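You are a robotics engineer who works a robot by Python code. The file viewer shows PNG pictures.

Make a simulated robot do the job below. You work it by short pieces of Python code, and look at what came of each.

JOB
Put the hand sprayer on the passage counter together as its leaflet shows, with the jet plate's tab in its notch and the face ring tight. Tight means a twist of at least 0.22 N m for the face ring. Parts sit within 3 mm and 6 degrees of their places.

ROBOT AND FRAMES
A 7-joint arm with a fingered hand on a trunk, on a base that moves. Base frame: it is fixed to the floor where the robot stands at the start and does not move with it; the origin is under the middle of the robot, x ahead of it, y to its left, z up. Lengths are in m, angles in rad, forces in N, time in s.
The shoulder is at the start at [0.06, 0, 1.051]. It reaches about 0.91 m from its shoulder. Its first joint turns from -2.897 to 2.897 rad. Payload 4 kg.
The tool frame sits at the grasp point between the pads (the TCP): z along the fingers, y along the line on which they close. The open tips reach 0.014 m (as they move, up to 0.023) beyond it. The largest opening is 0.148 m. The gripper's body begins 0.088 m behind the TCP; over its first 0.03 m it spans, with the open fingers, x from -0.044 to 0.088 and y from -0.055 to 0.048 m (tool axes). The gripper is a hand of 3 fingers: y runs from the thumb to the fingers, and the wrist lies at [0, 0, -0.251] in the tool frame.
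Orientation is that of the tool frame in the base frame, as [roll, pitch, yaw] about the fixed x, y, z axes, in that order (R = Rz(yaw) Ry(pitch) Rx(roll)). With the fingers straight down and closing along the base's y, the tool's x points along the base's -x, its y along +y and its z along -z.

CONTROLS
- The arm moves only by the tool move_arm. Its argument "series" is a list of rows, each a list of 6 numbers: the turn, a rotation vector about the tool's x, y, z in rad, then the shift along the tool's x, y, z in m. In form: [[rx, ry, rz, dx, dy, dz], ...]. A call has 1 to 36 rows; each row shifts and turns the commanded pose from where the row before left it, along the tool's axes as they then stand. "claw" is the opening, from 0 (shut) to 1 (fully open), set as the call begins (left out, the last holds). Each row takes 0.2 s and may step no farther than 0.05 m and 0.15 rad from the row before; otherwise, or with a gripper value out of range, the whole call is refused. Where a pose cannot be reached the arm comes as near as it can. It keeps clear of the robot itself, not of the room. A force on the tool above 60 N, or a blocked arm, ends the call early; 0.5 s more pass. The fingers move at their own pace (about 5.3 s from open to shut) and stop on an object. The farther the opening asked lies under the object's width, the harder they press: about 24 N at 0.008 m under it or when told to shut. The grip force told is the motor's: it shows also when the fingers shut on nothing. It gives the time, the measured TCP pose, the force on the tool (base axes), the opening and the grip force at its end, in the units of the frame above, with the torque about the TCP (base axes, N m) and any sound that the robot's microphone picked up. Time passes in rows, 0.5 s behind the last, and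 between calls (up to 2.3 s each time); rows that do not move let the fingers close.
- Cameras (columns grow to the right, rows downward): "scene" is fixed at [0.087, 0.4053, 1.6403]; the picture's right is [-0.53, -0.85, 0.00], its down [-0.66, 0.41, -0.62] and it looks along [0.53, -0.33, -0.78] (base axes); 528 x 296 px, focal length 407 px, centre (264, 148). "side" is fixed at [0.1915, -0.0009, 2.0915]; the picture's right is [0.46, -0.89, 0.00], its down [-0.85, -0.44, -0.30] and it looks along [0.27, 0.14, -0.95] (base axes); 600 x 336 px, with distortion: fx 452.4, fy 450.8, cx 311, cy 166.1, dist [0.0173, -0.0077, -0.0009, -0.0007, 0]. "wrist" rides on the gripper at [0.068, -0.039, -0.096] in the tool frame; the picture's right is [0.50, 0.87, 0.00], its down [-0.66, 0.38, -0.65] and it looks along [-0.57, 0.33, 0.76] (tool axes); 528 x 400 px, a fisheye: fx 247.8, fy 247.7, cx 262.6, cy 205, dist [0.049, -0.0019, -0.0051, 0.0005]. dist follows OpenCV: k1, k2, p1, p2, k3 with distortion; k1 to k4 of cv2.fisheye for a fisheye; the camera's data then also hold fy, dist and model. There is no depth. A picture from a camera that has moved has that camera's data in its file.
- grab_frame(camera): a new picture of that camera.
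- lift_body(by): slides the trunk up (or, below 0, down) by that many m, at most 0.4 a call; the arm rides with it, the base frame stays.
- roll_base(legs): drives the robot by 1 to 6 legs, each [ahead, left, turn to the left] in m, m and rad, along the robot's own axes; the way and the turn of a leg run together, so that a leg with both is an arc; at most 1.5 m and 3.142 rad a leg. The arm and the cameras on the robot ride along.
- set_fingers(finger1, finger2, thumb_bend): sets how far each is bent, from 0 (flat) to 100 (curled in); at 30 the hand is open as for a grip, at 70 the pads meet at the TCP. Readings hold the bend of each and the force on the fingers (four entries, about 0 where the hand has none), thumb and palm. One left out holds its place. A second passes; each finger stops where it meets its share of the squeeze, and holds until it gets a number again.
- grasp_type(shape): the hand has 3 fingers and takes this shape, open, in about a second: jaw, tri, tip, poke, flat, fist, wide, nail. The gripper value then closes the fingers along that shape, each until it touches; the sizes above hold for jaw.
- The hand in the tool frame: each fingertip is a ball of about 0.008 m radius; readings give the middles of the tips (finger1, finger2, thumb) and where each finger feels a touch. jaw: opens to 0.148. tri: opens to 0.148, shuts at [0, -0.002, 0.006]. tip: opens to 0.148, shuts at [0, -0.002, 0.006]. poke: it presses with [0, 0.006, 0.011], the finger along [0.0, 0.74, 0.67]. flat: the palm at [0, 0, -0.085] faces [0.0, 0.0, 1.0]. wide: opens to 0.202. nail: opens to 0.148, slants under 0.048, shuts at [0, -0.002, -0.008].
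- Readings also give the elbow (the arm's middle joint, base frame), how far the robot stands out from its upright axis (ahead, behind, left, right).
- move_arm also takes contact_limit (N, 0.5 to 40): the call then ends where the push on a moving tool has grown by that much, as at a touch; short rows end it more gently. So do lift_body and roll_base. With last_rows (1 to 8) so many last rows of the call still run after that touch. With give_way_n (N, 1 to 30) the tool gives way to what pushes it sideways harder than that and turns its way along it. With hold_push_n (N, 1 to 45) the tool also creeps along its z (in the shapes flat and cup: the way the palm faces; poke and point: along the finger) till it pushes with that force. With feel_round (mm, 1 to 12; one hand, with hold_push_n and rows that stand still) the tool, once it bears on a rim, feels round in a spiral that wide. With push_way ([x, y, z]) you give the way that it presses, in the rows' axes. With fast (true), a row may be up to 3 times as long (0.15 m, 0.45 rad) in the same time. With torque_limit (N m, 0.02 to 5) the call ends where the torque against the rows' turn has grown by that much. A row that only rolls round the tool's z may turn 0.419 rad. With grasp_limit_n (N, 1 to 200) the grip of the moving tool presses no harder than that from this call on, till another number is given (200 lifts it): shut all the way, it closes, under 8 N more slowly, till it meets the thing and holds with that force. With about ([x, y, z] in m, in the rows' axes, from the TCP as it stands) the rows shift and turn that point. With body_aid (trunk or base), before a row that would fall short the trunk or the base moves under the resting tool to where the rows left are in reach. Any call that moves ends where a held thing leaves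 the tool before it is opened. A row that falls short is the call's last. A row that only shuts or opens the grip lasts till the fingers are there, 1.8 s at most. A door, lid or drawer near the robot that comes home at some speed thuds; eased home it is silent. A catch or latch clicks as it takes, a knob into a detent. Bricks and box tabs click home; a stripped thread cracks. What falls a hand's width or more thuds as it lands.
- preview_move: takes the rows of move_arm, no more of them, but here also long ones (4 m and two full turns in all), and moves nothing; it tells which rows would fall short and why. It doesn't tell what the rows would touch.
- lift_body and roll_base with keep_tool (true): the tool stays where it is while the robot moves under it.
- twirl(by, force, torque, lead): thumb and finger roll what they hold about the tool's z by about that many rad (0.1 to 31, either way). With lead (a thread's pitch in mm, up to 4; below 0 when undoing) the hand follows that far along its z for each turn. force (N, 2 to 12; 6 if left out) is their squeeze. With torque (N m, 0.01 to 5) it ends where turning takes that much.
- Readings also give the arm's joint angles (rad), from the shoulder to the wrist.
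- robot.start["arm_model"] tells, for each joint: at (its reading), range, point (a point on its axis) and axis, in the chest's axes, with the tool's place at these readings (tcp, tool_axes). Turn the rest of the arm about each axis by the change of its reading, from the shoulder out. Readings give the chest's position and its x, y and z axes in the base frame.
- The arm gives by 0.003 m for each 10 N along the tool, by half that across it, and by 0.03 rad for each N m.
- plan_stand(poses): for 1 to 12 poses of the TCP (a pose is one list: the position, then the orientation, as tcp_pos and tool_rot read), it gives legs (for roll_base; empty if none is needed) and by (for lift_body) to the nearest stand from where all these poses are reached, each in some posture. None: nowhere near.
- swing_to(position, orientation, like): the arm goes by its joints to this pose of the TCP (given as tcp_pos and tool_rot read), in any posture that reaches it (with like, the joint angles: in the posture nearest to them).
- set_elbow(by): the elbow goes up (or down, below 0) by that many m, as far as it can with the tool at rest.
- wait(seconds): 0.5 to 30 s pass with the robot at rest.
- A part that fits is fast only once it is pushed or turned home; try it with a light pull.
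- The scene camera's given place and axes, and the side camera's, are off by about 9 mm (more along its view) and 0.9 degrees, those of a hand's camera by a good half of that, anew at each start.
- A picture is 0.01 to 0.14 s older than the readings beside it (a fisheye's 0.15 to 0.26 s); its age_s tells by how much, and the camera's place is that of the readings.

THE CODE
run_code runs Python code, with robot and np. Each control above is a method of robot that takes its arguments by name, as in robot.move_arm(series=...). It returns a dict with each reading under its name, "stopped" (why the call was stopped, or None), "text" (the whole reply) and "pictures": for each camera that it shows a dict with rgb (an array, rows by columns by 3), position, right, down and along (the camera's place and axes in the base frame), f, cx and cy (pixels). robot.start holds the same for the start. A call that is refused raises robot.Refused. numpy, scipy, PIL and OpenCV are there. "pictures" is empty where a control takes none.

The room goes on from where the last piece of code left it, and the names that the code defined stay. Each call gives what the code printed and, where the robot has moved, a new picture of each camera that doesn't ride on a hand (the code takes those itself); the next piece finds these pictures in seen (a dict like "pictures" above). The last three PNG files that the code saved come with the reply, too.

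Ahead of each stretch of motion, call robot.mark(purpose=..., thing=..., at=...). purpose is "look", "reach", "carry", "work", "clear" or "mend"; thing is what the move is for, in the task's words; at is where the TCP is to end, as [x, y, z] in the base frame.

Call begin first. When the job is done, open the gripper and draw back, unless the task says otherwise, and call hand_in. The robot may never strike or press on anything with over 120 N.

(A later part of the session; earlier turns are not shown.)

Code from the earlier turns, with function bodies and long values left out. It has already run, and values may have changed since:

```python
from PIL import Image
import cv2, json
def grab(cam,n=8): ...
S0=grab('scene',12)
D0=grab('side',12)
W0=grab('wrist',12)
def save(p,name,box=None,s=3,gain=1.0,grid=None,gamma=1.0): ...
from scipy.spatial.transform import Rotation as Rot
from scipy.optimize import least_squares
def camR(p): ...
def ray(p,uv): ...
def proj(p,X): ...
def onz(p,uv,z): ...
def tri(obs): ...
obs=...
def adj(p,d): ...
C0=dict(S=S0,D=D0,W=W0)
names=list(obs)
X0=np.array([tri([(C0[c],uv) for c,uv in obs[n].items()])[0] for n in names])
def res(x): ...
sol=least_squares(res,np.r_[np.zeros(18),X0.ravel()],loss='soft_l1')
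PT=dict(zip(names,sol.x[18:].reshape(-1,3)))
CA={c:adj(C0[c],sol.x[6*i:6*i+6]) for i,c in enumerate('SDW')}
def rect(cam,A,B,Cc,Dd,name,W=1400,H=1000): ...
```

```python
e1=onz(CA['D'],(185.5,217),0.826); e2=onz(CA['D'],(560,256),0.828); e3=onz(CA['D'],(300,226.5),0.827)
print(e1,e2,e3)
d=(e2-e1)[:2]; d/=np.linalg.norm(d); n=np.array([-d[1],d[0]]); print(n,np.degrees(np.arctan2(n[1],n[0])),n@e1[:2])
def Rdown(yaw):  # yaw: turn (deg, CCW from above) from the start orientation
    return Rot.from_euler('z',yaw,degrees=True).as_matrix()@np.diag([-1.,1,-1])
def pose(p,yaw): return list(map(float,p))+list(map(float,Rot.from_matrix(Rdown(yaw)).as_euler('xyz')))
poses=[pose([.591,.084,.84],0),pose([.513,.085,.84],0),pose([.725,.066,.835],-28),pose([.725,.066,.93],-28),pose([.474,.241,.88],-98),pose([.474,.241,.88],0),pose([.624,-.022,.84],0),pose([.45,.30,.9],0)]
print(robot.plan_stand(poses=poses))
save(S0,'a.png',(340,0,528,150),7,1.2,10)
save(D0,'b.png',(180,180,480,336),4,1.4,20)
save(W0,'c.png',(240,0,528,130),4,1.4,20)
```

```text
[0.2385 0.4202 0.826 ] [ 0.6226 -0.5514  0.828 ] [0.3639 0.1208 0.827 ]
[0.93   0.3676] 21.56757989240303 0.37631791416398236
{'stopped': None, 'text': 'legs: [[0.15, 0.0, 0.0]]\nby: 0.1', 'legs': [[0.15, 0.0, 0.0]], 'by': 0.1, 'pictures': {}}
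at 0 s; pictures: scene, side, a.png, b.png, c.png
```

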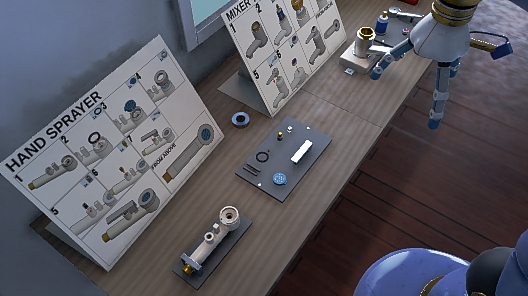

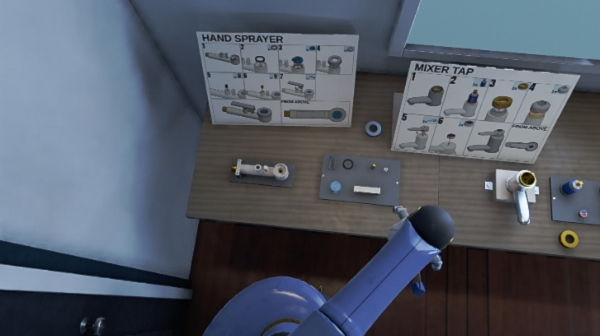

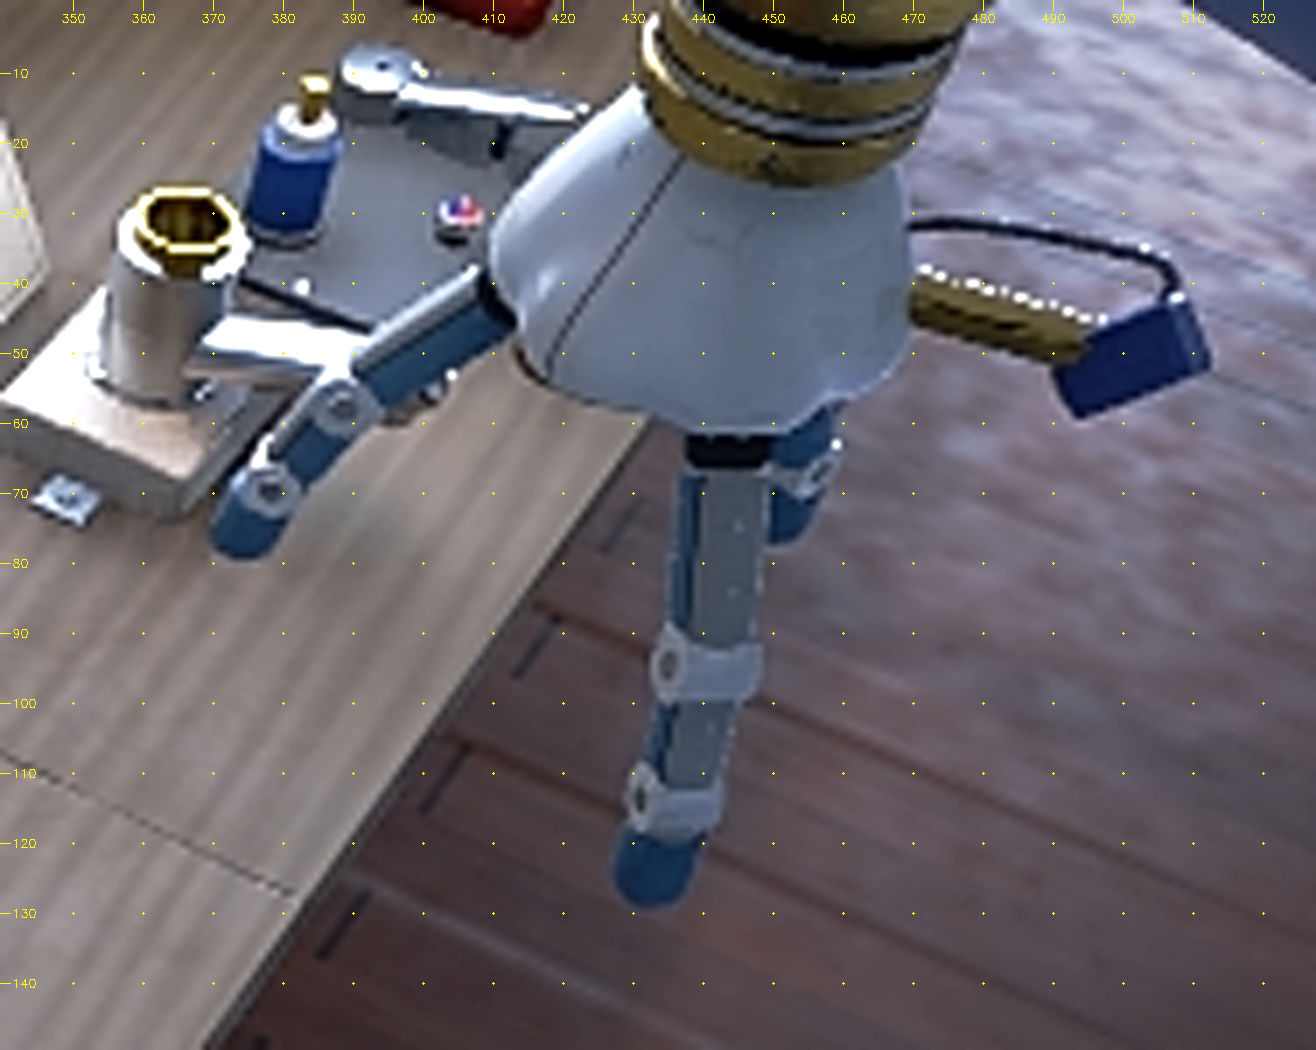

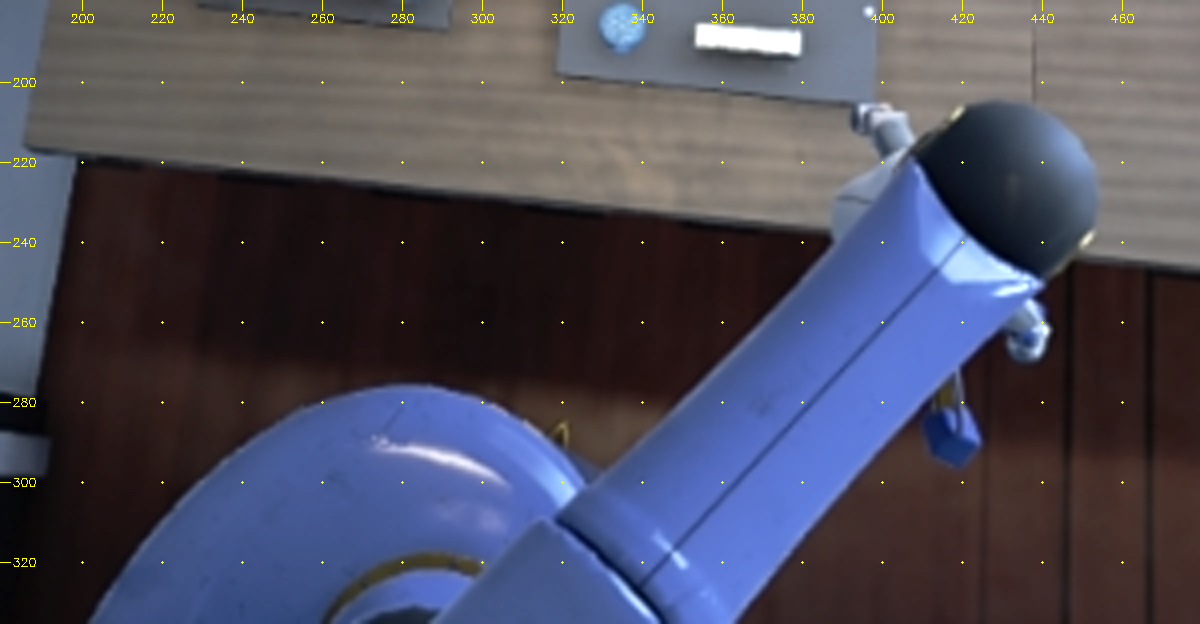

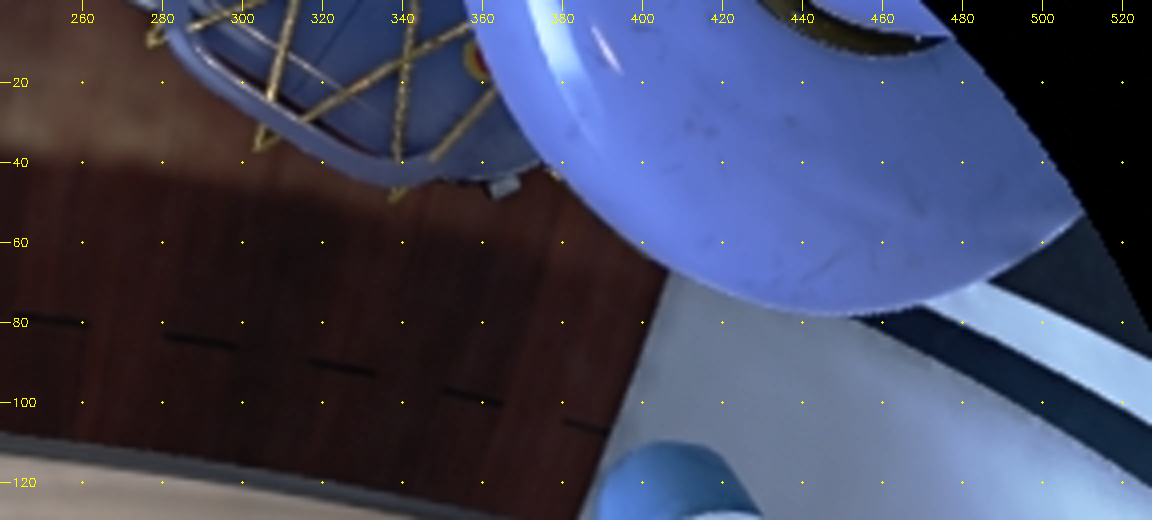

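```python
def Rof(r): return Rot.from_euler('xyz',r['tool_rot']).as_matrix()
def rows_between(p0,R0,p1,R1):
    return list(Rot.from_matrix(R0.T@R1).as_rotvec())+list(R0.T@(np.array(p1)-p0))
p0=np.array(robot.start['tcp_pos']);R0=Rof(robot.start)
T=[([.591,.084,.84],0),([.513,.085,.84],0),([.725,.066,.835],-28),([.725,.066,.93],-28),([.474,.241,.88],-98),([.474,.241,.88],0),([.624,-.022,.84],0),([.45,.30,.9],0),([.45,.30,.9],-98)]
for sh in ([0,0],[.05,0],[.08,0],[.1,0]):
    rows=[];p,R=p0,R0
    for q,y in T:
        q=np.array(q)-[sh[0],sh[1],0]; rows.append([float(a) for a in rows_between(p,R,q,Rdown(y))]); p,R=q,Rdown(y)
    print(sh,robot.preview_move(series=rows)['text'])
# robot dome silhouette
for z in (0.9,1.0,1.1):
    print(z,[onz(CA['D'],uv,z)[:2] for uv in [(204,334),(240,290),(282,276),(310,284),(326,300)]])
    print(z,[onz(CA['S'],uv,z)[:2] for uv in [(353,293),(368,268),(410,249),(450,255)]])
    print(z,[onz(CA['W'],uv,z)[:2] for uv in [(357,2),(380,43),(420,72),(460,78),(510,53)]])
```

```text
[0, 0] would fall short: row 3, 4 (row 3: the arm is stretched; short by 0.006 m and 0.017 rad; another posture of the arm reaches the last pose; with body_aid the robot looks for a place from which the rows are in reach)
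fingertips at the last pose, as now bent (base frame): [[0.501, 0.365, 0.894], [0.481, 0.225, 0.894], [0.37, 0.312, 0.894]]
[0.05, 0] every row is in reach
fingertips at the last pose, as now bent (base frame): [[0.451, 0.365, 0.894], [0.431, 0.225, 0.894], [0.32, 0.312, 0.894]]
[0.08, 0] every row is in reach
fingertips at the last pose, as now bent (base frame): [[0.421, 0.365, 0.894], [0.401, 0.225, 0.894], [0.29, 0.312, 0.894]]
[0.1, 0] every row is in reach
fingertips at the last pose, as now bent (base frame): [[0.401, 0.365, 0.894], [0.381, 0.225, 0.894], [0.27, 0.312, 0.894]]
0.9 [array([0.0082, 0.1981]), array([0.1397, 0.1724]), array([0.2193, 0.0946]), array([0.2349, 0.0217]), array([ 0.2188, -0.0323])]
0.9 [array([0.2018, 0.1362]), array([0.2224, 0.0822]), array([ 0.2074, -0.0117]), array([ 0.1574, -0.0675])]
0.9 [array([ 0.2243, -0.076 ]), array([ 0.2469, -0.0207]), array([0.2372, 0.0529]), array([0.1946, 0.1149]), array([0.0867, 0.1654])]
1.0 [array([0.0232, 0.1812]), array([0.1437, 0.1577]), array([0.2166, 0.0864]), array([0.2308, 0.0196]), array([ 0.2161, -0.0298])]
1.0 [array([0.1861, 0.1726]), array([0.204 , 0.1259]), array([0.191 , 0.0448]), array([ 0.1478, -0.0035])]
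1.0 [array([ 0.2512, -0.1002]), array([ 0.2669, -0.062 ]), array([ 0.2602, -0.011 ]), array([0.2307, 0.0319]), array([0.156 , 0.0669])]
1.1 [array([0.0382, 0.1644]), array([0.1476, 0.143 ]), array([0.2139, 0.0782]), array([0.2268, 0.0176]), array([ 0.2134, -0.0273])]
1.1 [array([0.1705, 0.209 ]), array([0.1855, 0.1697]), array([0.1746, 0.1013]), array([0.1381, 0.0605])]
1.1 [array([ 0.2782, -0.1245]), array([ 0.2869, -0.1032]), array([ 0.2832, -0.0749]), array([ 0.2668, -0.0511]), array([ 0.2253, -0.0317])]
at 0 s; pictures: scene, side
```

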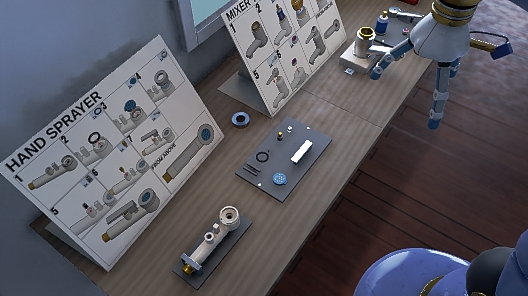

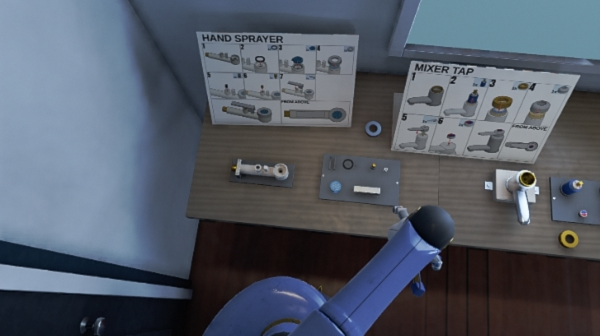

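```python
LOG=[]
def show(r,keys=('stopped','clock','tcp_pos','tool_rot','contact_force','moment','finger_gap','finger_force','bend','finger forces','fingertips')):
    global last
    last=r; LOG.append(r); print(r['text'])
robot.mark(purpose='reach',thing='O-ring of the hand sprayer',at=[0.591,0.084,0.835])
r=robot.roll_base(legs=[[0.06,0,0]]); show(r)
r=robot.grasp_type(shape='nail'); show(r)
W1=grab('wrist',10); W1['r']=r
save(W1,'a.png',None,2)
print({k:v for k,v in W1.items() if k not in('rgb','r')})
S1=grab('scene',4); D1=grab('side',4)
print(S1['position'],D1['position'])
```

```text
clock: 1.3
tcp_pos: [0.4372, -0.1152, 1.1289]
tool_rot: [-3.142, 0.001, -3.139]
contact_force: [-0.2, -0.7, 0.9]
moment: [-0.01, -0.01, 0.0]
finger_gap: 0.1478
finger_force: 0.0
shape: jaw
bend: [30.0, 30.0, 30.0]
finger forces: [0.0, 0.0, 0.0, 0.0, 0.0, 0.1]
fingertips: [[0.0723, 0.041, 0.0056], [-0.0711, 0.0412, 0.0057], [0.0005, -0.0812, 0.0059]]
joint angles: [-0.023, -0.072, -0.349, 1.78, -0.024, 1.429, -1.892]
elbow: [0.131, -0.0121, 1.3889]
trunk travel left (down, up): [-0.486, 0.104]
robot x, y, heading: [0.0576, -0.0006, 0.001]
stands out: [0.462, 0.322, 0.341, 0.261]
chest position: [0.0578, -0.001, 1.0509]
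chest axes: [[1.0, 0.0018, -0.0004], [-0.0018, 1.0, 0.0], [0.0004, 0.0, 1.0]]
clock: 2.2
tcp_pos: [0.4374, -0.1149, 1.13]
tool_rot: [-3.142, 0.001, -3.139]
contact_force: [-0.2, -0.9, 1.6]
moment: [0.0, 0.04, 0.01]
finger_gap: 0.1478
finger_force: 0.1
shape: nail
bend: [30.0, 30.0, 30.0]
finger forces: [0.0, 0.1, 0.0, 0.0, 0.0, 0.0]
fingertips: [[0.0723, 0.041, 0.0056], [-0.0711, 0.0412, 0.0057], [0.0005, -0.0812, 0.0059]]
joint angles: [-0.023, -0.072, -0.349, 1.78, -0.024, 1.429, -1.892]
elbow: [0.1297, -0.0109, 1.3882]
trunk travel left (down, up): [-0.486, 0.104]
robot x, y, heading: [0.0573, -0.0006, 0.001]
stands out: [0.461, 0.322, 0.341, 0.261]
chest position: [0.0584, -0.0003, 1.0519]
chest axes: [[1.0, 0.0018, 0.0], [-0.0018, 1.0, 0.0], [0.0, 0.0, 1.0]]
{'position': array([ 0.3699, -0.1548,  1.2259]), 'right': array([-0.5016,  0.8652, -0.002 ]), 'down': array([0.6545, 0.381 , 0.6531]), 'along': array([ 0.5657,  0.3262, -0.7573]), 'f': 247.8, 'cx': 262.6, 'cy': 205.0, 'fy': 247.7, 'dist': array([ 0.049 , -0.0019, -0.0051,  0.0005]), 'model': 'fisheye', 'age_s': 0.236, 'stack_std': np.float32(4.1562123)}
[0.087  0.4053 1.6403] [ 0.1915 -0.0009  2.0915]
at 2 s; pictures: scene, side, a.png
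```

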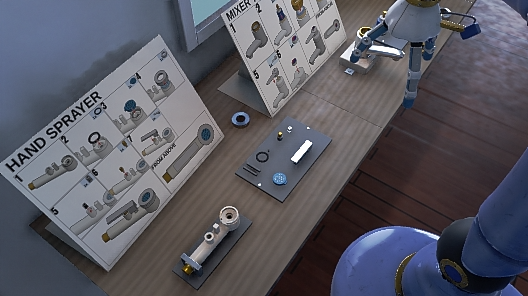

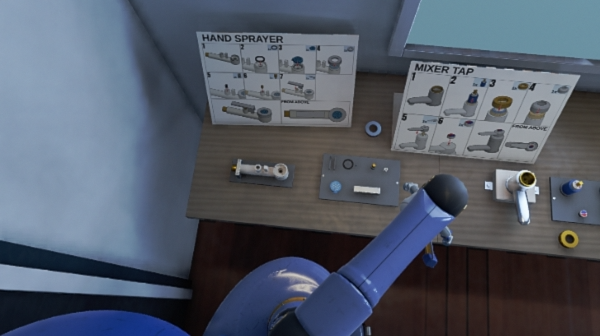

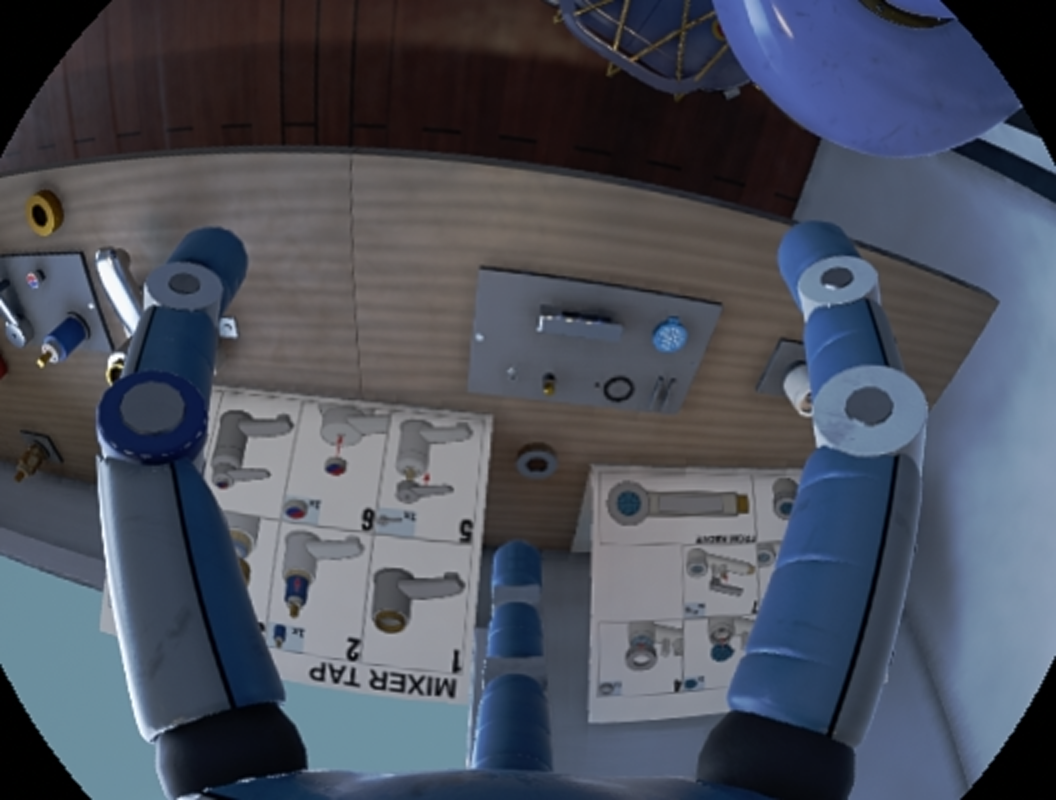

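```python
from scipy.interpolate import CubicSpline, PchipInterpolator
class St: pass
C=St(); C.p=np.array([0.4373,-0.1153,1.1295]); C.R=Rdown(0.12); C.yaw=0.12
def mkrows(poses):
    rows=[];p,R=C.p,C.R
    for q,Q in poses:
        rows.append([float(a) for a in rows_between(p,R,q,Q)]); p,R=np.array(q),Q
    return rows
def path(pts,yaw=None,step=0.04,astep=0.12,n=None,yawspan=(0,1),ease=True):
    # smooth path from the commanded pose through pts (corners rounded), yaw in deg
    P=[C.p]+[np.array(q,float) for q in pts]
    yaw=C.yaw if yaw is None else yaw
    for it in range(3):
        if len(P)>2:
            Q=[P[0]]
            for i in range(len(P)-1):
                if i>0: Q.append(.75*P[i]+.25*P[i+1])
                if i<len(P)-2: Q.append(.25*P[i]+.75*P[i+1])
            P=Q+[P[-1]]
    P=np.array(P); s=np.r_[0,np.cumsum(np.linalg.norm(np.diff(P,axis=0),axis=1))]
    k=1.35 if ease else 1
    if n is None: n=int(max(1,np.ceil(k*s[-1]/step),np.ceil(k*abs(np.radians(yaw-C.yaw))/astep/(yawspan[1]-yawspan[0]))))
    t=np.arange(1,n+1)/n
    if ease: t=0.3*t+0.7*(3*t*t-2*t**3)
    out=[]
    for ti in t:
        q=np.array([np.interp(ti*s[-1],s,P[:,j]) for j in range(3)]) if s[-1]>0 else P[-1]
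        a=np.clip((ti-yawspan[0])/(yawspan[1]-yawspan[0]),0,1)
        out.append((q,Rdown(C.yaw+(yaw-C.yaw)*a)))
    return out,yaw
def yawof(r):
    R=Rof(r)@np.diag([-1.,1,-1]); return np.degrees(np.arctan2(R[1,0],R[0,0]))
def brief(r):
    global last
    last=r; LOG.append(r)
    skip=('elbow','robot x','stands out','chest axes','trunk','shape')
    print(' | '.join(l for l in r['text'].split('\n') if not l.startswith(skip)))
    print('   cmd',C.p,round(C.yaw,2),'meas-cmd mm',np.round((np.array(r['tcp_pos'])-C.p)*1e3,1),'yaw',round(yawof(r),2),'stopped:',r['stopped'])
def go(pts,yaw=None,hold=0,pk={},**kw):
    poses,y=path(pts,yaw,**pk)
    rows=mkrows(poses)+[[0.]*6]*hold
    r=robot.move_arm(series=rows,**kw)
    C.p,C.R,C.yaw=poses[-1][0].copy(),poses[-1][1],y
    brief(r); return r
VIEWS={}
def wview(name,n=10):
    p=grab('wrist',n); p['r']=last; p['cmd']=(C.p.copy(),C.yaw); VIEWS[name]=p; return p
W0['r']=robot.start; W0['cmd']=(np.array([0.3786,-0.1159,1.1295]),0); W1['cmd']=(C.p.copy(),C.yaw); VIEWS['W0']=W0; VIEWS['W1']=W1
r=go([[0.591,0.0836,0.98],[0.591,0.0836,0.885]],yaw=-40,claw=0.285,pk=dict(step=0.035))
W2=wview('W2'); save(W2,'a.png',None,2.5,1.1,20)
print(r['pictures'].keys())
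```

```text
clock: 5.6 | tcp_pos: [0.5902, 0.0852, 0.8844] | tool_rot: [-3.139, 0.002, 2.446] | contact_force: [0.5, -0.6, -0.7] | moment: [0.01, 0.0, -0.01] | finger_gap: 0.0416 | finger_force: 0.0 | bend: [63.0, 63.0, 51.0] | finger forces: [0.1, 0.0, 0.1, 0.0, 0.0, 0.0] | fingertips: [[0.024, 0.0143, -0.0087], [-0.0254, 0.0147, -0.0091], [0.0, -0.0292, -0.0075]] | joint angles: [-0.302, 0.565, -0.171, 1.716, 0.115, 0.871, -0.789] | joints allow a turn about the tool's z of: [4.538, -3.142] | chest position: [0.0584, -0.0002, 1.052]
   cmd [0.591  0.0836 0.885 ] -40 meas-cmd mm [-0.8  1.6 -0.6] yaw -39.85 stopped: None
dict_keys([])
at 6 s; pictures: scene, side, a.png
```

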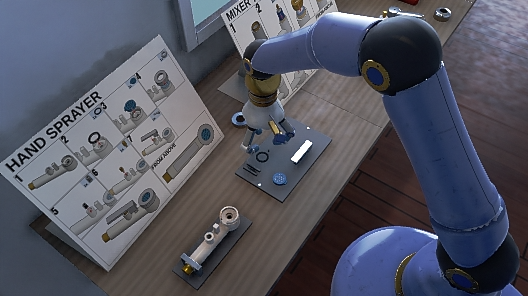

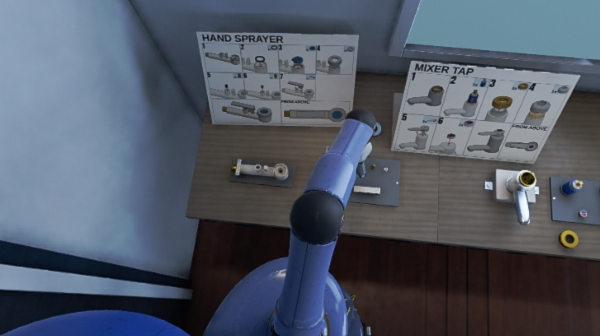

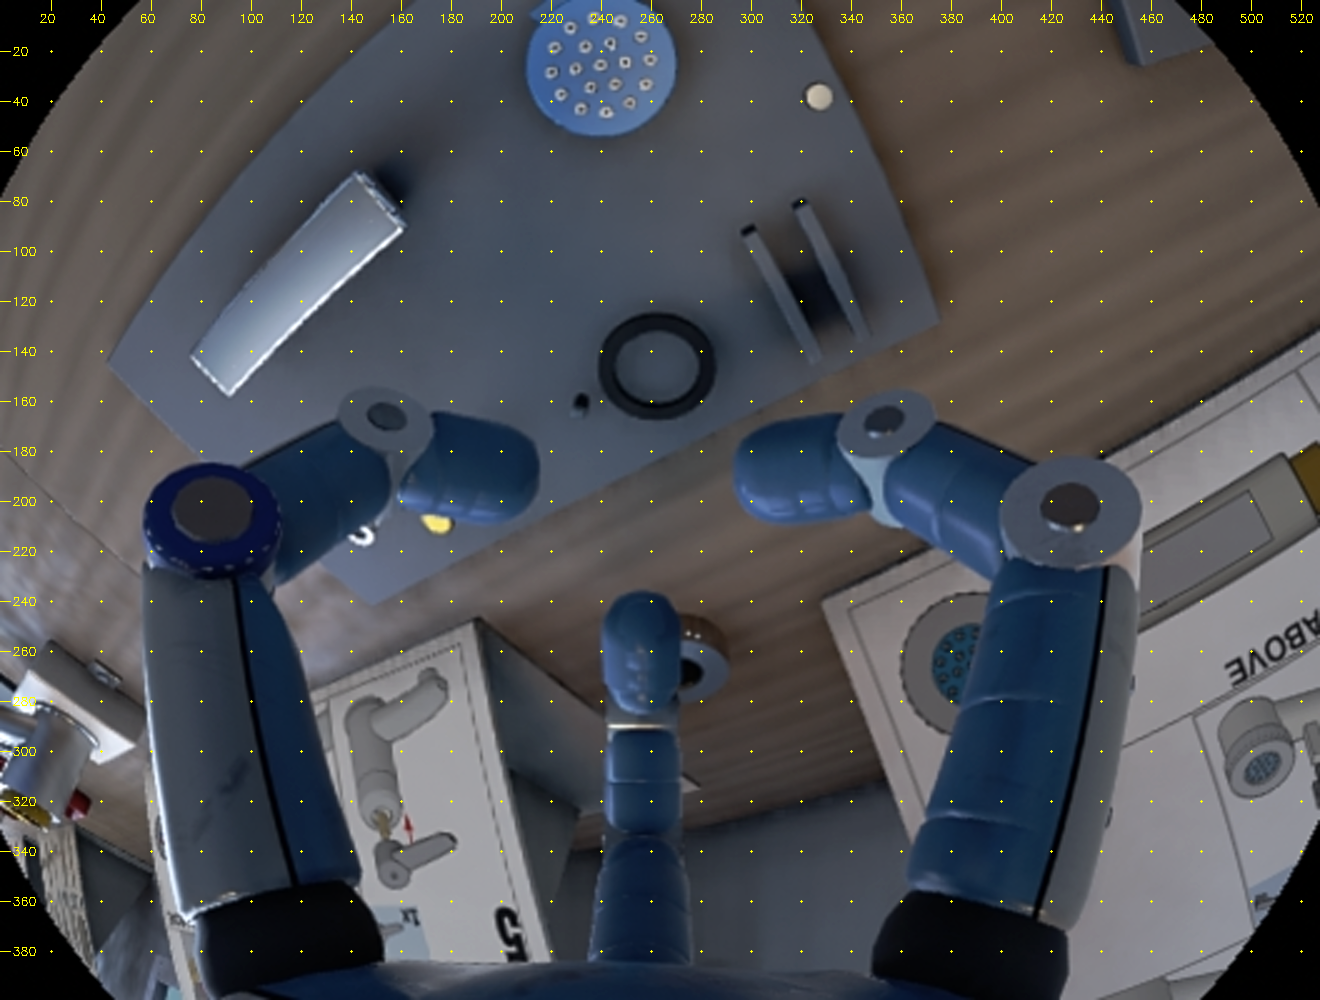

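```python
save(W2,'a.png',(150,110,360,290),6,1.6,10)
save(W2,'b.png',(200,0,390,150),7,1.3,10)
save(W1,'c.png',(220,120,420,250),7,1.3,10)
```

```text
at 6 s; pictures: a.png, b.png, c.png
```

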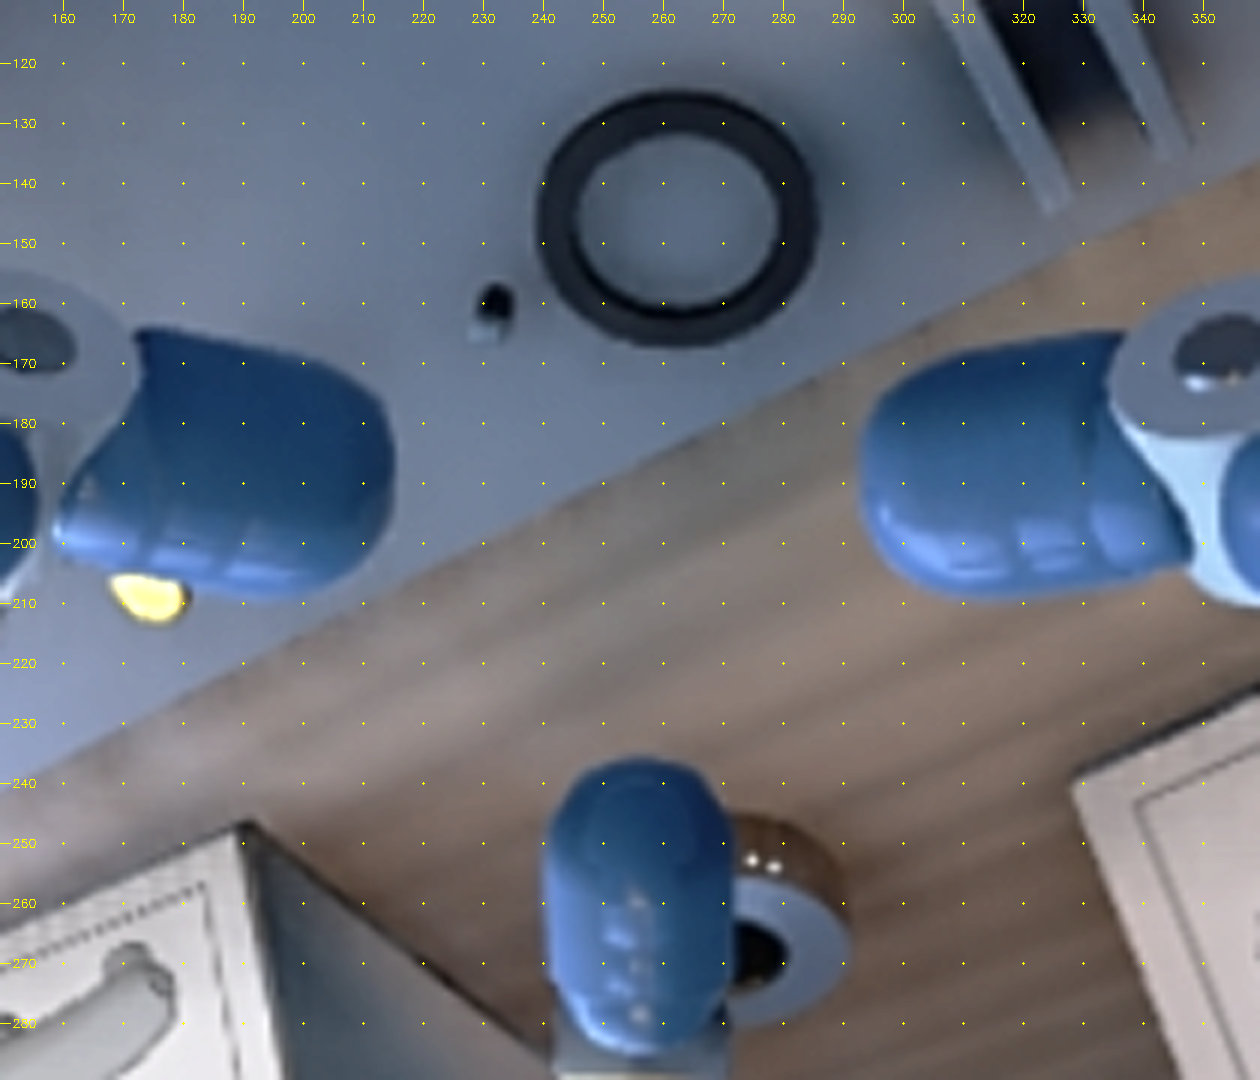

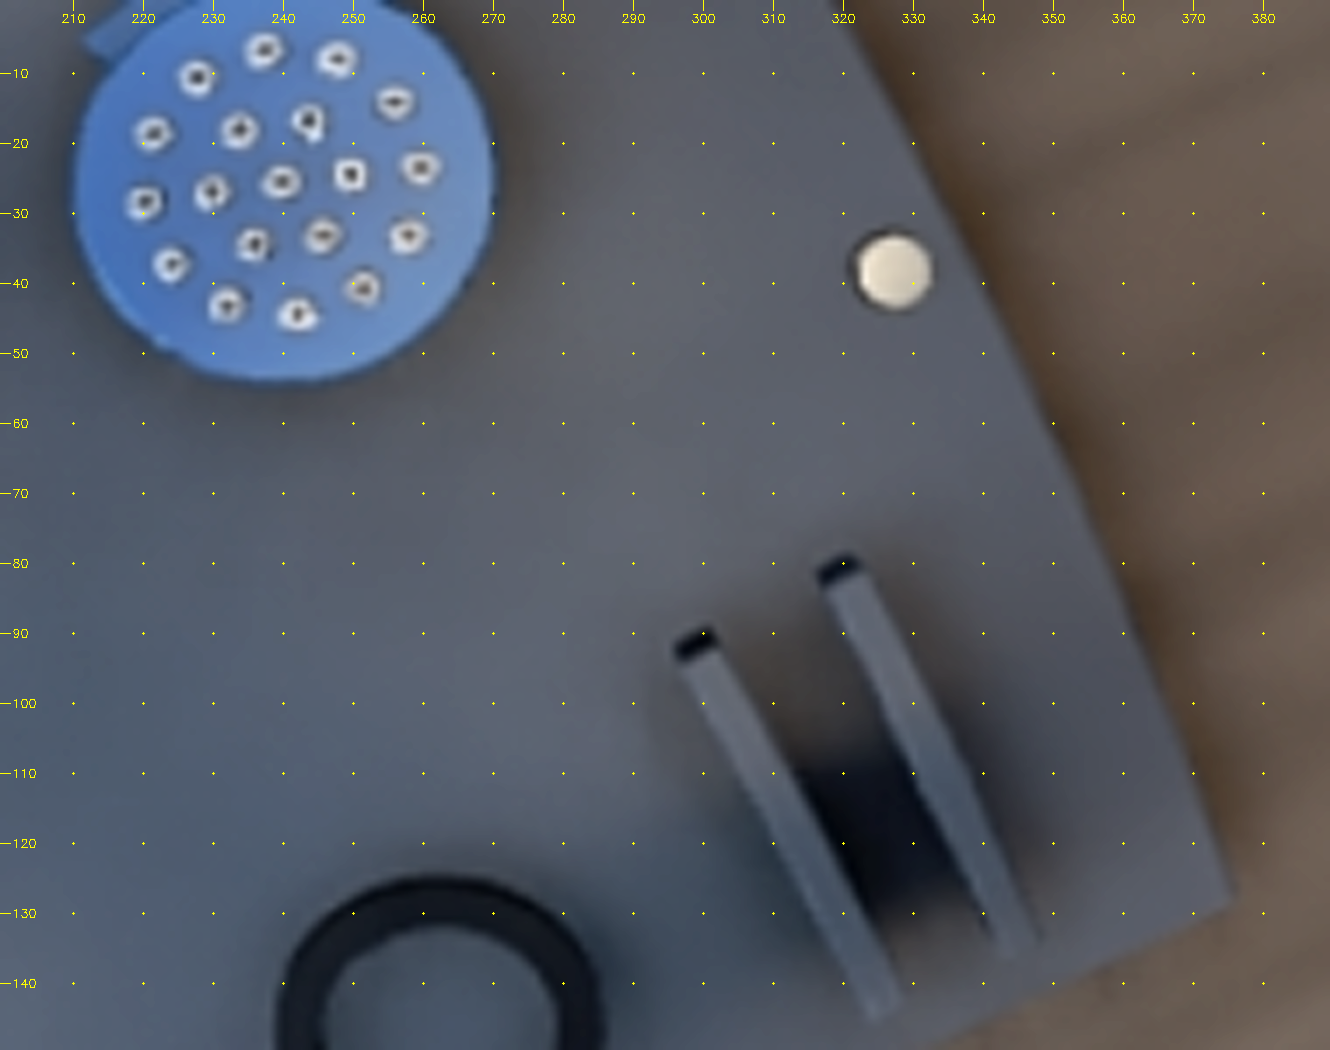

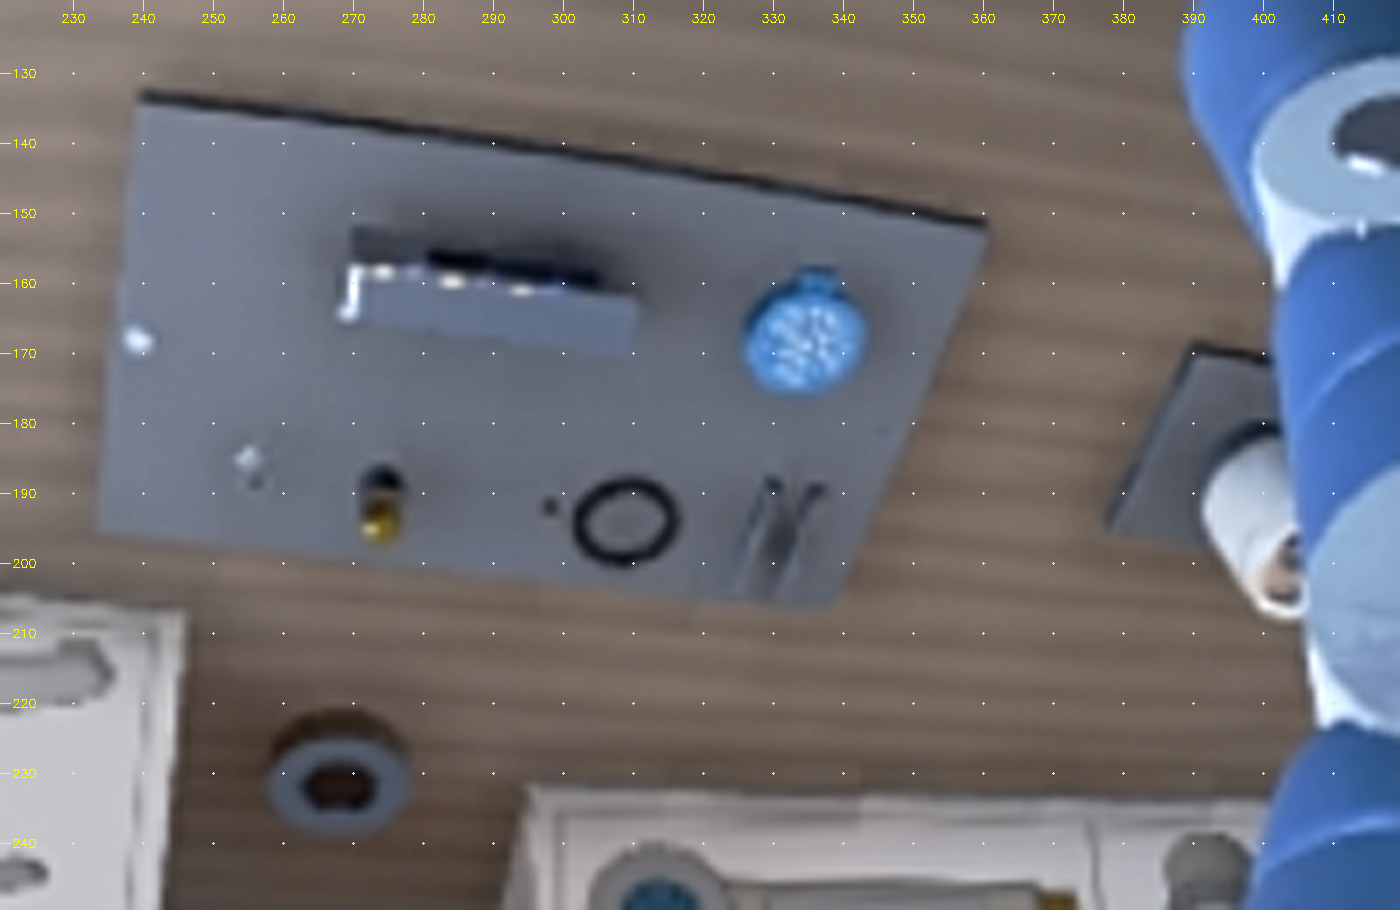

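```python
from scipy.ndimage import map_coordinates, gaussian_filter
def edge_along(im,pt,nrm,w=3.0,sign=0):
    t=np.arange(-w,w+1e-6,0.1)
    xs=pt[0]+t*nrm[0]; ys=pt[1]+t*nrm[1]
    v=np.stack([map_coordinates(im[...,c],[ys,xs],order=1,mode='nearest') for c in range(3)],1)
    v=gaussian_filter(v,(4,0),mode='nearest')
    g=np.gradient(v,axis=0)
    m=np.linalg.norm(g,axis=1) if sign==0 else sign*g.sum(1)/1.73
    i=np.argmax(m); return np.array([xs[i],ys[i]]),m[i]*10
def arc_edges(p,c,rad,a0,a1,n=12,w=3):
    im=p['rgb'].astype(float); out=[]
    for a in np.radians(np.linspace(a0,a1,n)):
        d=np.array([np.cos(a),np.sin(a)]); e,m=edge_along(im,np.array(c)+rad*d,d,w); out.append(e)
    return np.array(out)
def fitc(E):
    A=np.c_[2*E,np.ones(len(E))]; s=np.linalg.lstsq(A,(E**2).sum(1),rcond=None)[0]; return s[:2],np.sqrt(s[2]+s[0]**2+s[1]**2)
TIPS=[]
for v,i,c,rad,a0,a1 in [('W2',2,(196,189.7),19.5,-70,80),('W2',0,(312,189.7),19.5,100,250),('W2',1,(256,251),15.8,185,330),
   ('W0',2,(107,130),16,-140,20),('W0',0,(406,127.5),16,160,320),('W0',1,(258.5,282.5),12,185,355)]:
    E=arc_edges(VIEWS[v],c,rad,a0,a1); print(v,i,fitc(E)); TIPS.append((v,i,E))
# nominal mount
for v in VIEWS.values():
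    R=Rof(v['r']); print(R.T@(v['position']-v['r']['tcp_pos']),(R.T@camR(v)).T.ravel())
```

```text
W2 2 (array([195.5966, 188.6082]), np.float64(20.322958129313122))
W2 0 (array([312.685 , 189.1165]), np.float64(20.47227600116302))
W2 1 (array([256.4488, 250.77  ]), np.float64(15.124341100439915))
W0 2 (array([105.4247, 130.7917]), np.float64(17.93745614759399))
W0 0 (array([407.4927, 128.4563]), np.float64(18.455097469823315))
W0 1 (array([257.9383, 282.3186]), np.float64(12.281937508895659))
[ 0.0672 -0.0387 -0.0952] [ 0.4993  0.8665 -0.0009 -0.6559  0.3772 -0.6539 -0.5661  0.3272  0.7566]
[ 0.0675 -0.0397 -0.096 ] [ 0.4994  0.8665  0.0019 -0.6561  0.3796 -0.6523 -0.5658  0.3244  0.758 ]
[ 0.0659 -0.0401 -0.0955] [ 0.4999  0.866  -0.0001 -0.6554  0.3782 -0.6537 -0.566   0.3269  0.7568]
at 6 s; pictures: none, as the robot has not moved
```

```python
al=np.array([-0.566,0.3268,0.757]); al/=np.linalg.norm(al); rt=np.array([.5,.866025,0]); dn=np.cross(al,rt)
MR0=np.array([rt,dn,al]).T; Mp0=np.array([0.0676,-0.039,-0.096])
def toolpose(v):
    R1=Rof(v['r']); p1=np.array(v['r']['tcp_pos'])
    R2=Rot.from_matrix(camR(v)@MR0.T).as_matrix()
    R=Rot.from_matrix([R1,R2]).mean().as_matrix()
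    p2=v['position']-R@Mp0
    return (p1+p2)/2,R
def mkcam(v,he,d=np.zeros(6)):
    if 'tp' not in v: v['tp']=toolpose(v)
    p,R=v['tp']; p=p+d[:3]; R=Rot.from_rotvec(d[3:]).as_matrix()@R
    q={k:v[k] for k in('f','fy','cx','cy','dist','model','rgb')}
    q['position']=p+R@(Mp0+he[:3]); q['right'],q['down'],q['along']=(R@Rot.from_rotvec(he[3:]).as_matrix()@MR0).T
    q['tp']=(p,R); return q
def toolcam(he,v=None):
    v=v or W0
    q={k:v[k] for k in('f','fy','cx','cy','dist','model','rgb')}
    q['position']=Mp0+he[:3]; q['right'],q['down'],q['along']=(Rot.from_rotvec(he[3:]).as_matrix()@MR0).T; return q
OBS={n:{('W0' if c=='W' else c):uv for c,uv in o.items()} for n,o in obs.items()}
del OBS['spring']
def add(v,**k):
    for n,uv in k.items(): OBS.setdefault(n,{})[v]=uv
add('W1',screwR=(239.2,168.2),screwL=(345.5,181.5),oring=(309,194.2),jet=(334.6,168.6),ring=(268,232.1),plung=(273.8,195),tFR=(239.2,134.3),tFL=(360.8,152.4),tBL=(338,206.3),tBR=(233.3,195.6),bFR=(389.8,170),lfBR=(295.2,232.1),mxBL=(246,207.1))
add('W2',screwL=(327.4,38.3),oring=(262.4,146.4),jet=(239.9,25.4),ring=(271.5,268.3),tBL=(375.7,128.4),tBR=(149,241.3),tFR=(42.4,144.5),lfBR=(328,240),mxBL=(190.3,246.5),plung=(174,207.5),lev1=(161.5,90.5),lev2=(142.8,68),lev3=(75.5,142.5),lev4=(91,158),bFR=(455.5,26))
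HE=np.zeros(6); CAM={}
def BA(verbose=True):
    global HE,PT,CAM,TIPR
    vs=[v for v in VIEWS if any(v in o for o in OBS.values())]
    names=[n for n in OBS if len(OBS[n])>=2]
    def cams(x):
        Cc={'S':adj(S0,x[6:12]),'D':adj(D0,x[12:18])}
        for i,v in enumerate(vs): Cc[v]=mkcam(VIEWS[v],x[:6],x[19+6*i:25+6*i])
        return Cc
    o=19+6*len(vs); x0=np.zeros(o); x0[:6]=HE; x0[6:18]=sol.x[:12]; x0[18]=0.0085
    Cc=cams(x0); X0=np.array([tri([(Cc[c],uv) for c,uv in OBS[n].items()])[0] for n in names])
    def res(x):
        Cc=cams(x); X=x[o:].reshape(-1,3); r=[]
        for c in Cc:
            idx=[i for i,n in enumerate(names) if c in OBS[n]]
            if idx: r+=list(((proj(Cc[c],X[idx])-np.array([OBS[names[i]][c] for i in idx]))/0.4).ravel())
        r+=list(x[:3]/.003)+list(x[3:6]/.006)
        for i in (6,12): r+=list(x[i:i+3]/.006)+list(x[i+3:i+6]/.01)
        for i in range(len(vs)): r+=list(x[19+6*i:22+6*i]/.0004)+list(x[22+6*i:25+6*i]/.001)
        tc=toolcam(x[:6])
        for v,i,E in TIPS:
            c=np.array(VIEWS[v]['r']['fingertips'][i])
            for e in E[[0,3,6,8,11]]:
                oo,d=ray(tc,e); r.append((np.linalg.norm(np.cross(c-oo,d))-x[18])/0.0008)
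        return np.array(r)
    s=least_squares(res,np.r_[x0,X0.ravel()],loss='soft_l1',x_scale=0.001)
    HE=s.x[:6]; CAM=cams(s.x); PT.update(dict(zip(names,s.x[o:].reshape(-1,3)))); TIPR=s.x[18]
    cov=np.linalg.inv(s.jac.T@s.jac); sd=np.sqrt(np.diag(cov))
    print('HE',HE,'sd',sd[:6],'tipr',TIPR,'cost',s.cost)
    if verbose:
        for i,v in enumerate(vs): print(v,s.x[19+6*i:25+6*i]*1e3,'tcp-cmd',(CAM[v]['tp'][0]-VIEWS[v]['cmd'][0])*1e3)
        for i,n in enumerate(names): print(n,PT[n],np.round(sd[o+3*i:o+3*i+3]*1e3,1),{c:float(np.round(np.linalg.norm(proj(CAM[c],PT[n])-uv),1)) for c,uv in OBS[n].items()})
BA()
```

```text
HE [ 0.0036  0.0022  0.0014 -0.0029 -0.0007  0.0015] sd [0.0005 0.0005 0.0007 0.0026 0.0024 0.0027] tipr 0.008401650085380326 cost 314.909983697109
W0 [ 0.297   0.0279  0.0014  0.1487 -0.184  -0.4187] tcp-cmd [-0.41   -0.5202 -0.3972]
W1 [-0.219  -0.0402 -0.1923 -0.0605  0.7119 -0.3387] tcp-cmd [-0.0759 -0.0552  0.267 ]
W2 [-0.0076  0.0157  0.1332 -0.5372 -0.3032  0.8822] tcp-cmd [-0.5142  0.6686 -0.6951]
screwR [ 0.6057 -0.0642  0.827 ] [1.3 0.8 1.9] {'S': 0.0, 'D': 0.2, 'W0': 0.2, 'W1': 0.2}
screwL [0.5253 0.1373 0.8244] [0.8 0.7 1.8] {'S': 0.4, 'D': 0.4, 'W0': 0.4, 'W1': 0.7, 'W2': 0.1}
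oring [0.5898 0.0881 0.8271] [0.9 0.6 1.6] {'S': 0.3, 'D': 0.2, 'W0': 0.1, 'W1': 0.3, 'W2': 0.2}
jet [0.5108 0.0899 0.8337] [0.7 0.6 1.4] {'S': 0.3, 'D': 0.4, 'W0': 0.2, 'W1': 0.2, 'W2': 0.1}
ring [0.7282 0.0725 0.8293] [1.9 1.1 1.7] {'S': 0.7, 'D': 0.6, 'W0': 0.3, 'W1': 0.1, 'W2': 0.9}
plung [0.6152 0.018  0.8481] [0.9 0.7 1.2] {'S': 0.4, 'D': 0.3, 'W0': 0.3, 'W1': 0.4, 'W2': 0.1}
tFR [ 0.5438 -0.096   0.8249] [0.8 0.8 1.1] {'S': 0.1, 'D': 0.6, 'W0': 0.1, 'W1': 0.3, 'W2': 0.2}
tFL [0.4585 0.1173 0.8239] [1.  1.1 1.7] {'S': 0.2, 'D': 0.6, 'W0': 0.1, 'W1': 0.0}
tBL [0.5879 0.1689 0.8238] [1.1 0.9 1.8] {'S': 0.3, 'D': 0.3, 'W0': 0.3, 'W1': 0.6, 'W2': 0.2}
tBR [ 0.673  -0.0444  0.8246] [1.  0.8 1.3] {'S': 0.3, 'D': 0.4, 'W0': 0.3, 'W1': 0.2, 'W2': 0.2}
head [0.4721 0.2475 0.8727] [1.2 1.2 2. ] {'S': 0.3, 'D': 0.0, 'W0': 0.3}
bFR [0.4825 0.2373 0.8114] [3.2 2.8 3.7] {'S': 19.8, 'D': 13.7, 'W0': 12.4, 'W1': 13.8, 'W2': 44.7}
lfBR [0.7041 0.134  0.8207] [1.5 0.8 1.7] {'S': 0.4, 'D': 0.2, 'W0': 0.9, 'W1': 0.1, 'W2': 0.3}
mxBL [ 0.6912 -0.0054  0.8204] [1.1 0.8 1.4] {'S': 0.4, 'D': 0.4, 'W0': 0.9, 'W1': 0.3, 'W2': 0.3}
valve [0.4477 0.3078 0.8766] [1.9 1.4 3.8] {'S': 0.0, 'D': 0.1}
post [0.4556 0.2863 0.8877] [1.9 1.3 3.7] {'S': 0.1, 'D': 0.1}
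bFL [0.3832 0.3751 0.823 ] [2.  1.7 4.4] {'S': 0.1, 'D': 0.2}
lev1 [0.5336 0.0426 0.8484] [0.7 0.7 1.3] {'S': 0.4, 'D': 0.3, 'W0': 0.2, 'W2': 0.1}
lev2 [0.5186 0.036  0.8473] [0.7 0.7 1.2] {'S': 0.4, 'D': 0.6, 'W0': 0.0, 'W2': 0.1}
lev3 [ 0.5468 -0.0325  0.8485] [0.7 0.8 1.1] {'S': 0.2, 'D': 0.6, 'W0': 0.2, 'W2': 0.2}
lev4 [ 0.5611 -0.0258  0.8494] [0.7 0.8 1.1] {'S': 0.6, 'D': 0.4, 'W0': 0.1, 'W2': 0.3}
lfTR [0.8368 0.2012 1.0844] [2.3 1.7 1.6] {'S': 0.3, 'D': 0.5, 'W0': 0.1}
lfTL [0.647  0.5743 1.0907] [3.6 2.8 4.2] {'S': 0.0, 'D': 0.0}
lfBL [0.5146 0.5134 0.8233] [2.8 2.2 5.1] {'S': 0.1, 'D': 0.1}
mxTL [0.8349 0.0505 1.0818] [2.7 1.5 1.6] {'S': 0.4, 'D': 0.7, 'W0': 0.0}
at 6 s; pictures: none, as the robot has not moved
```

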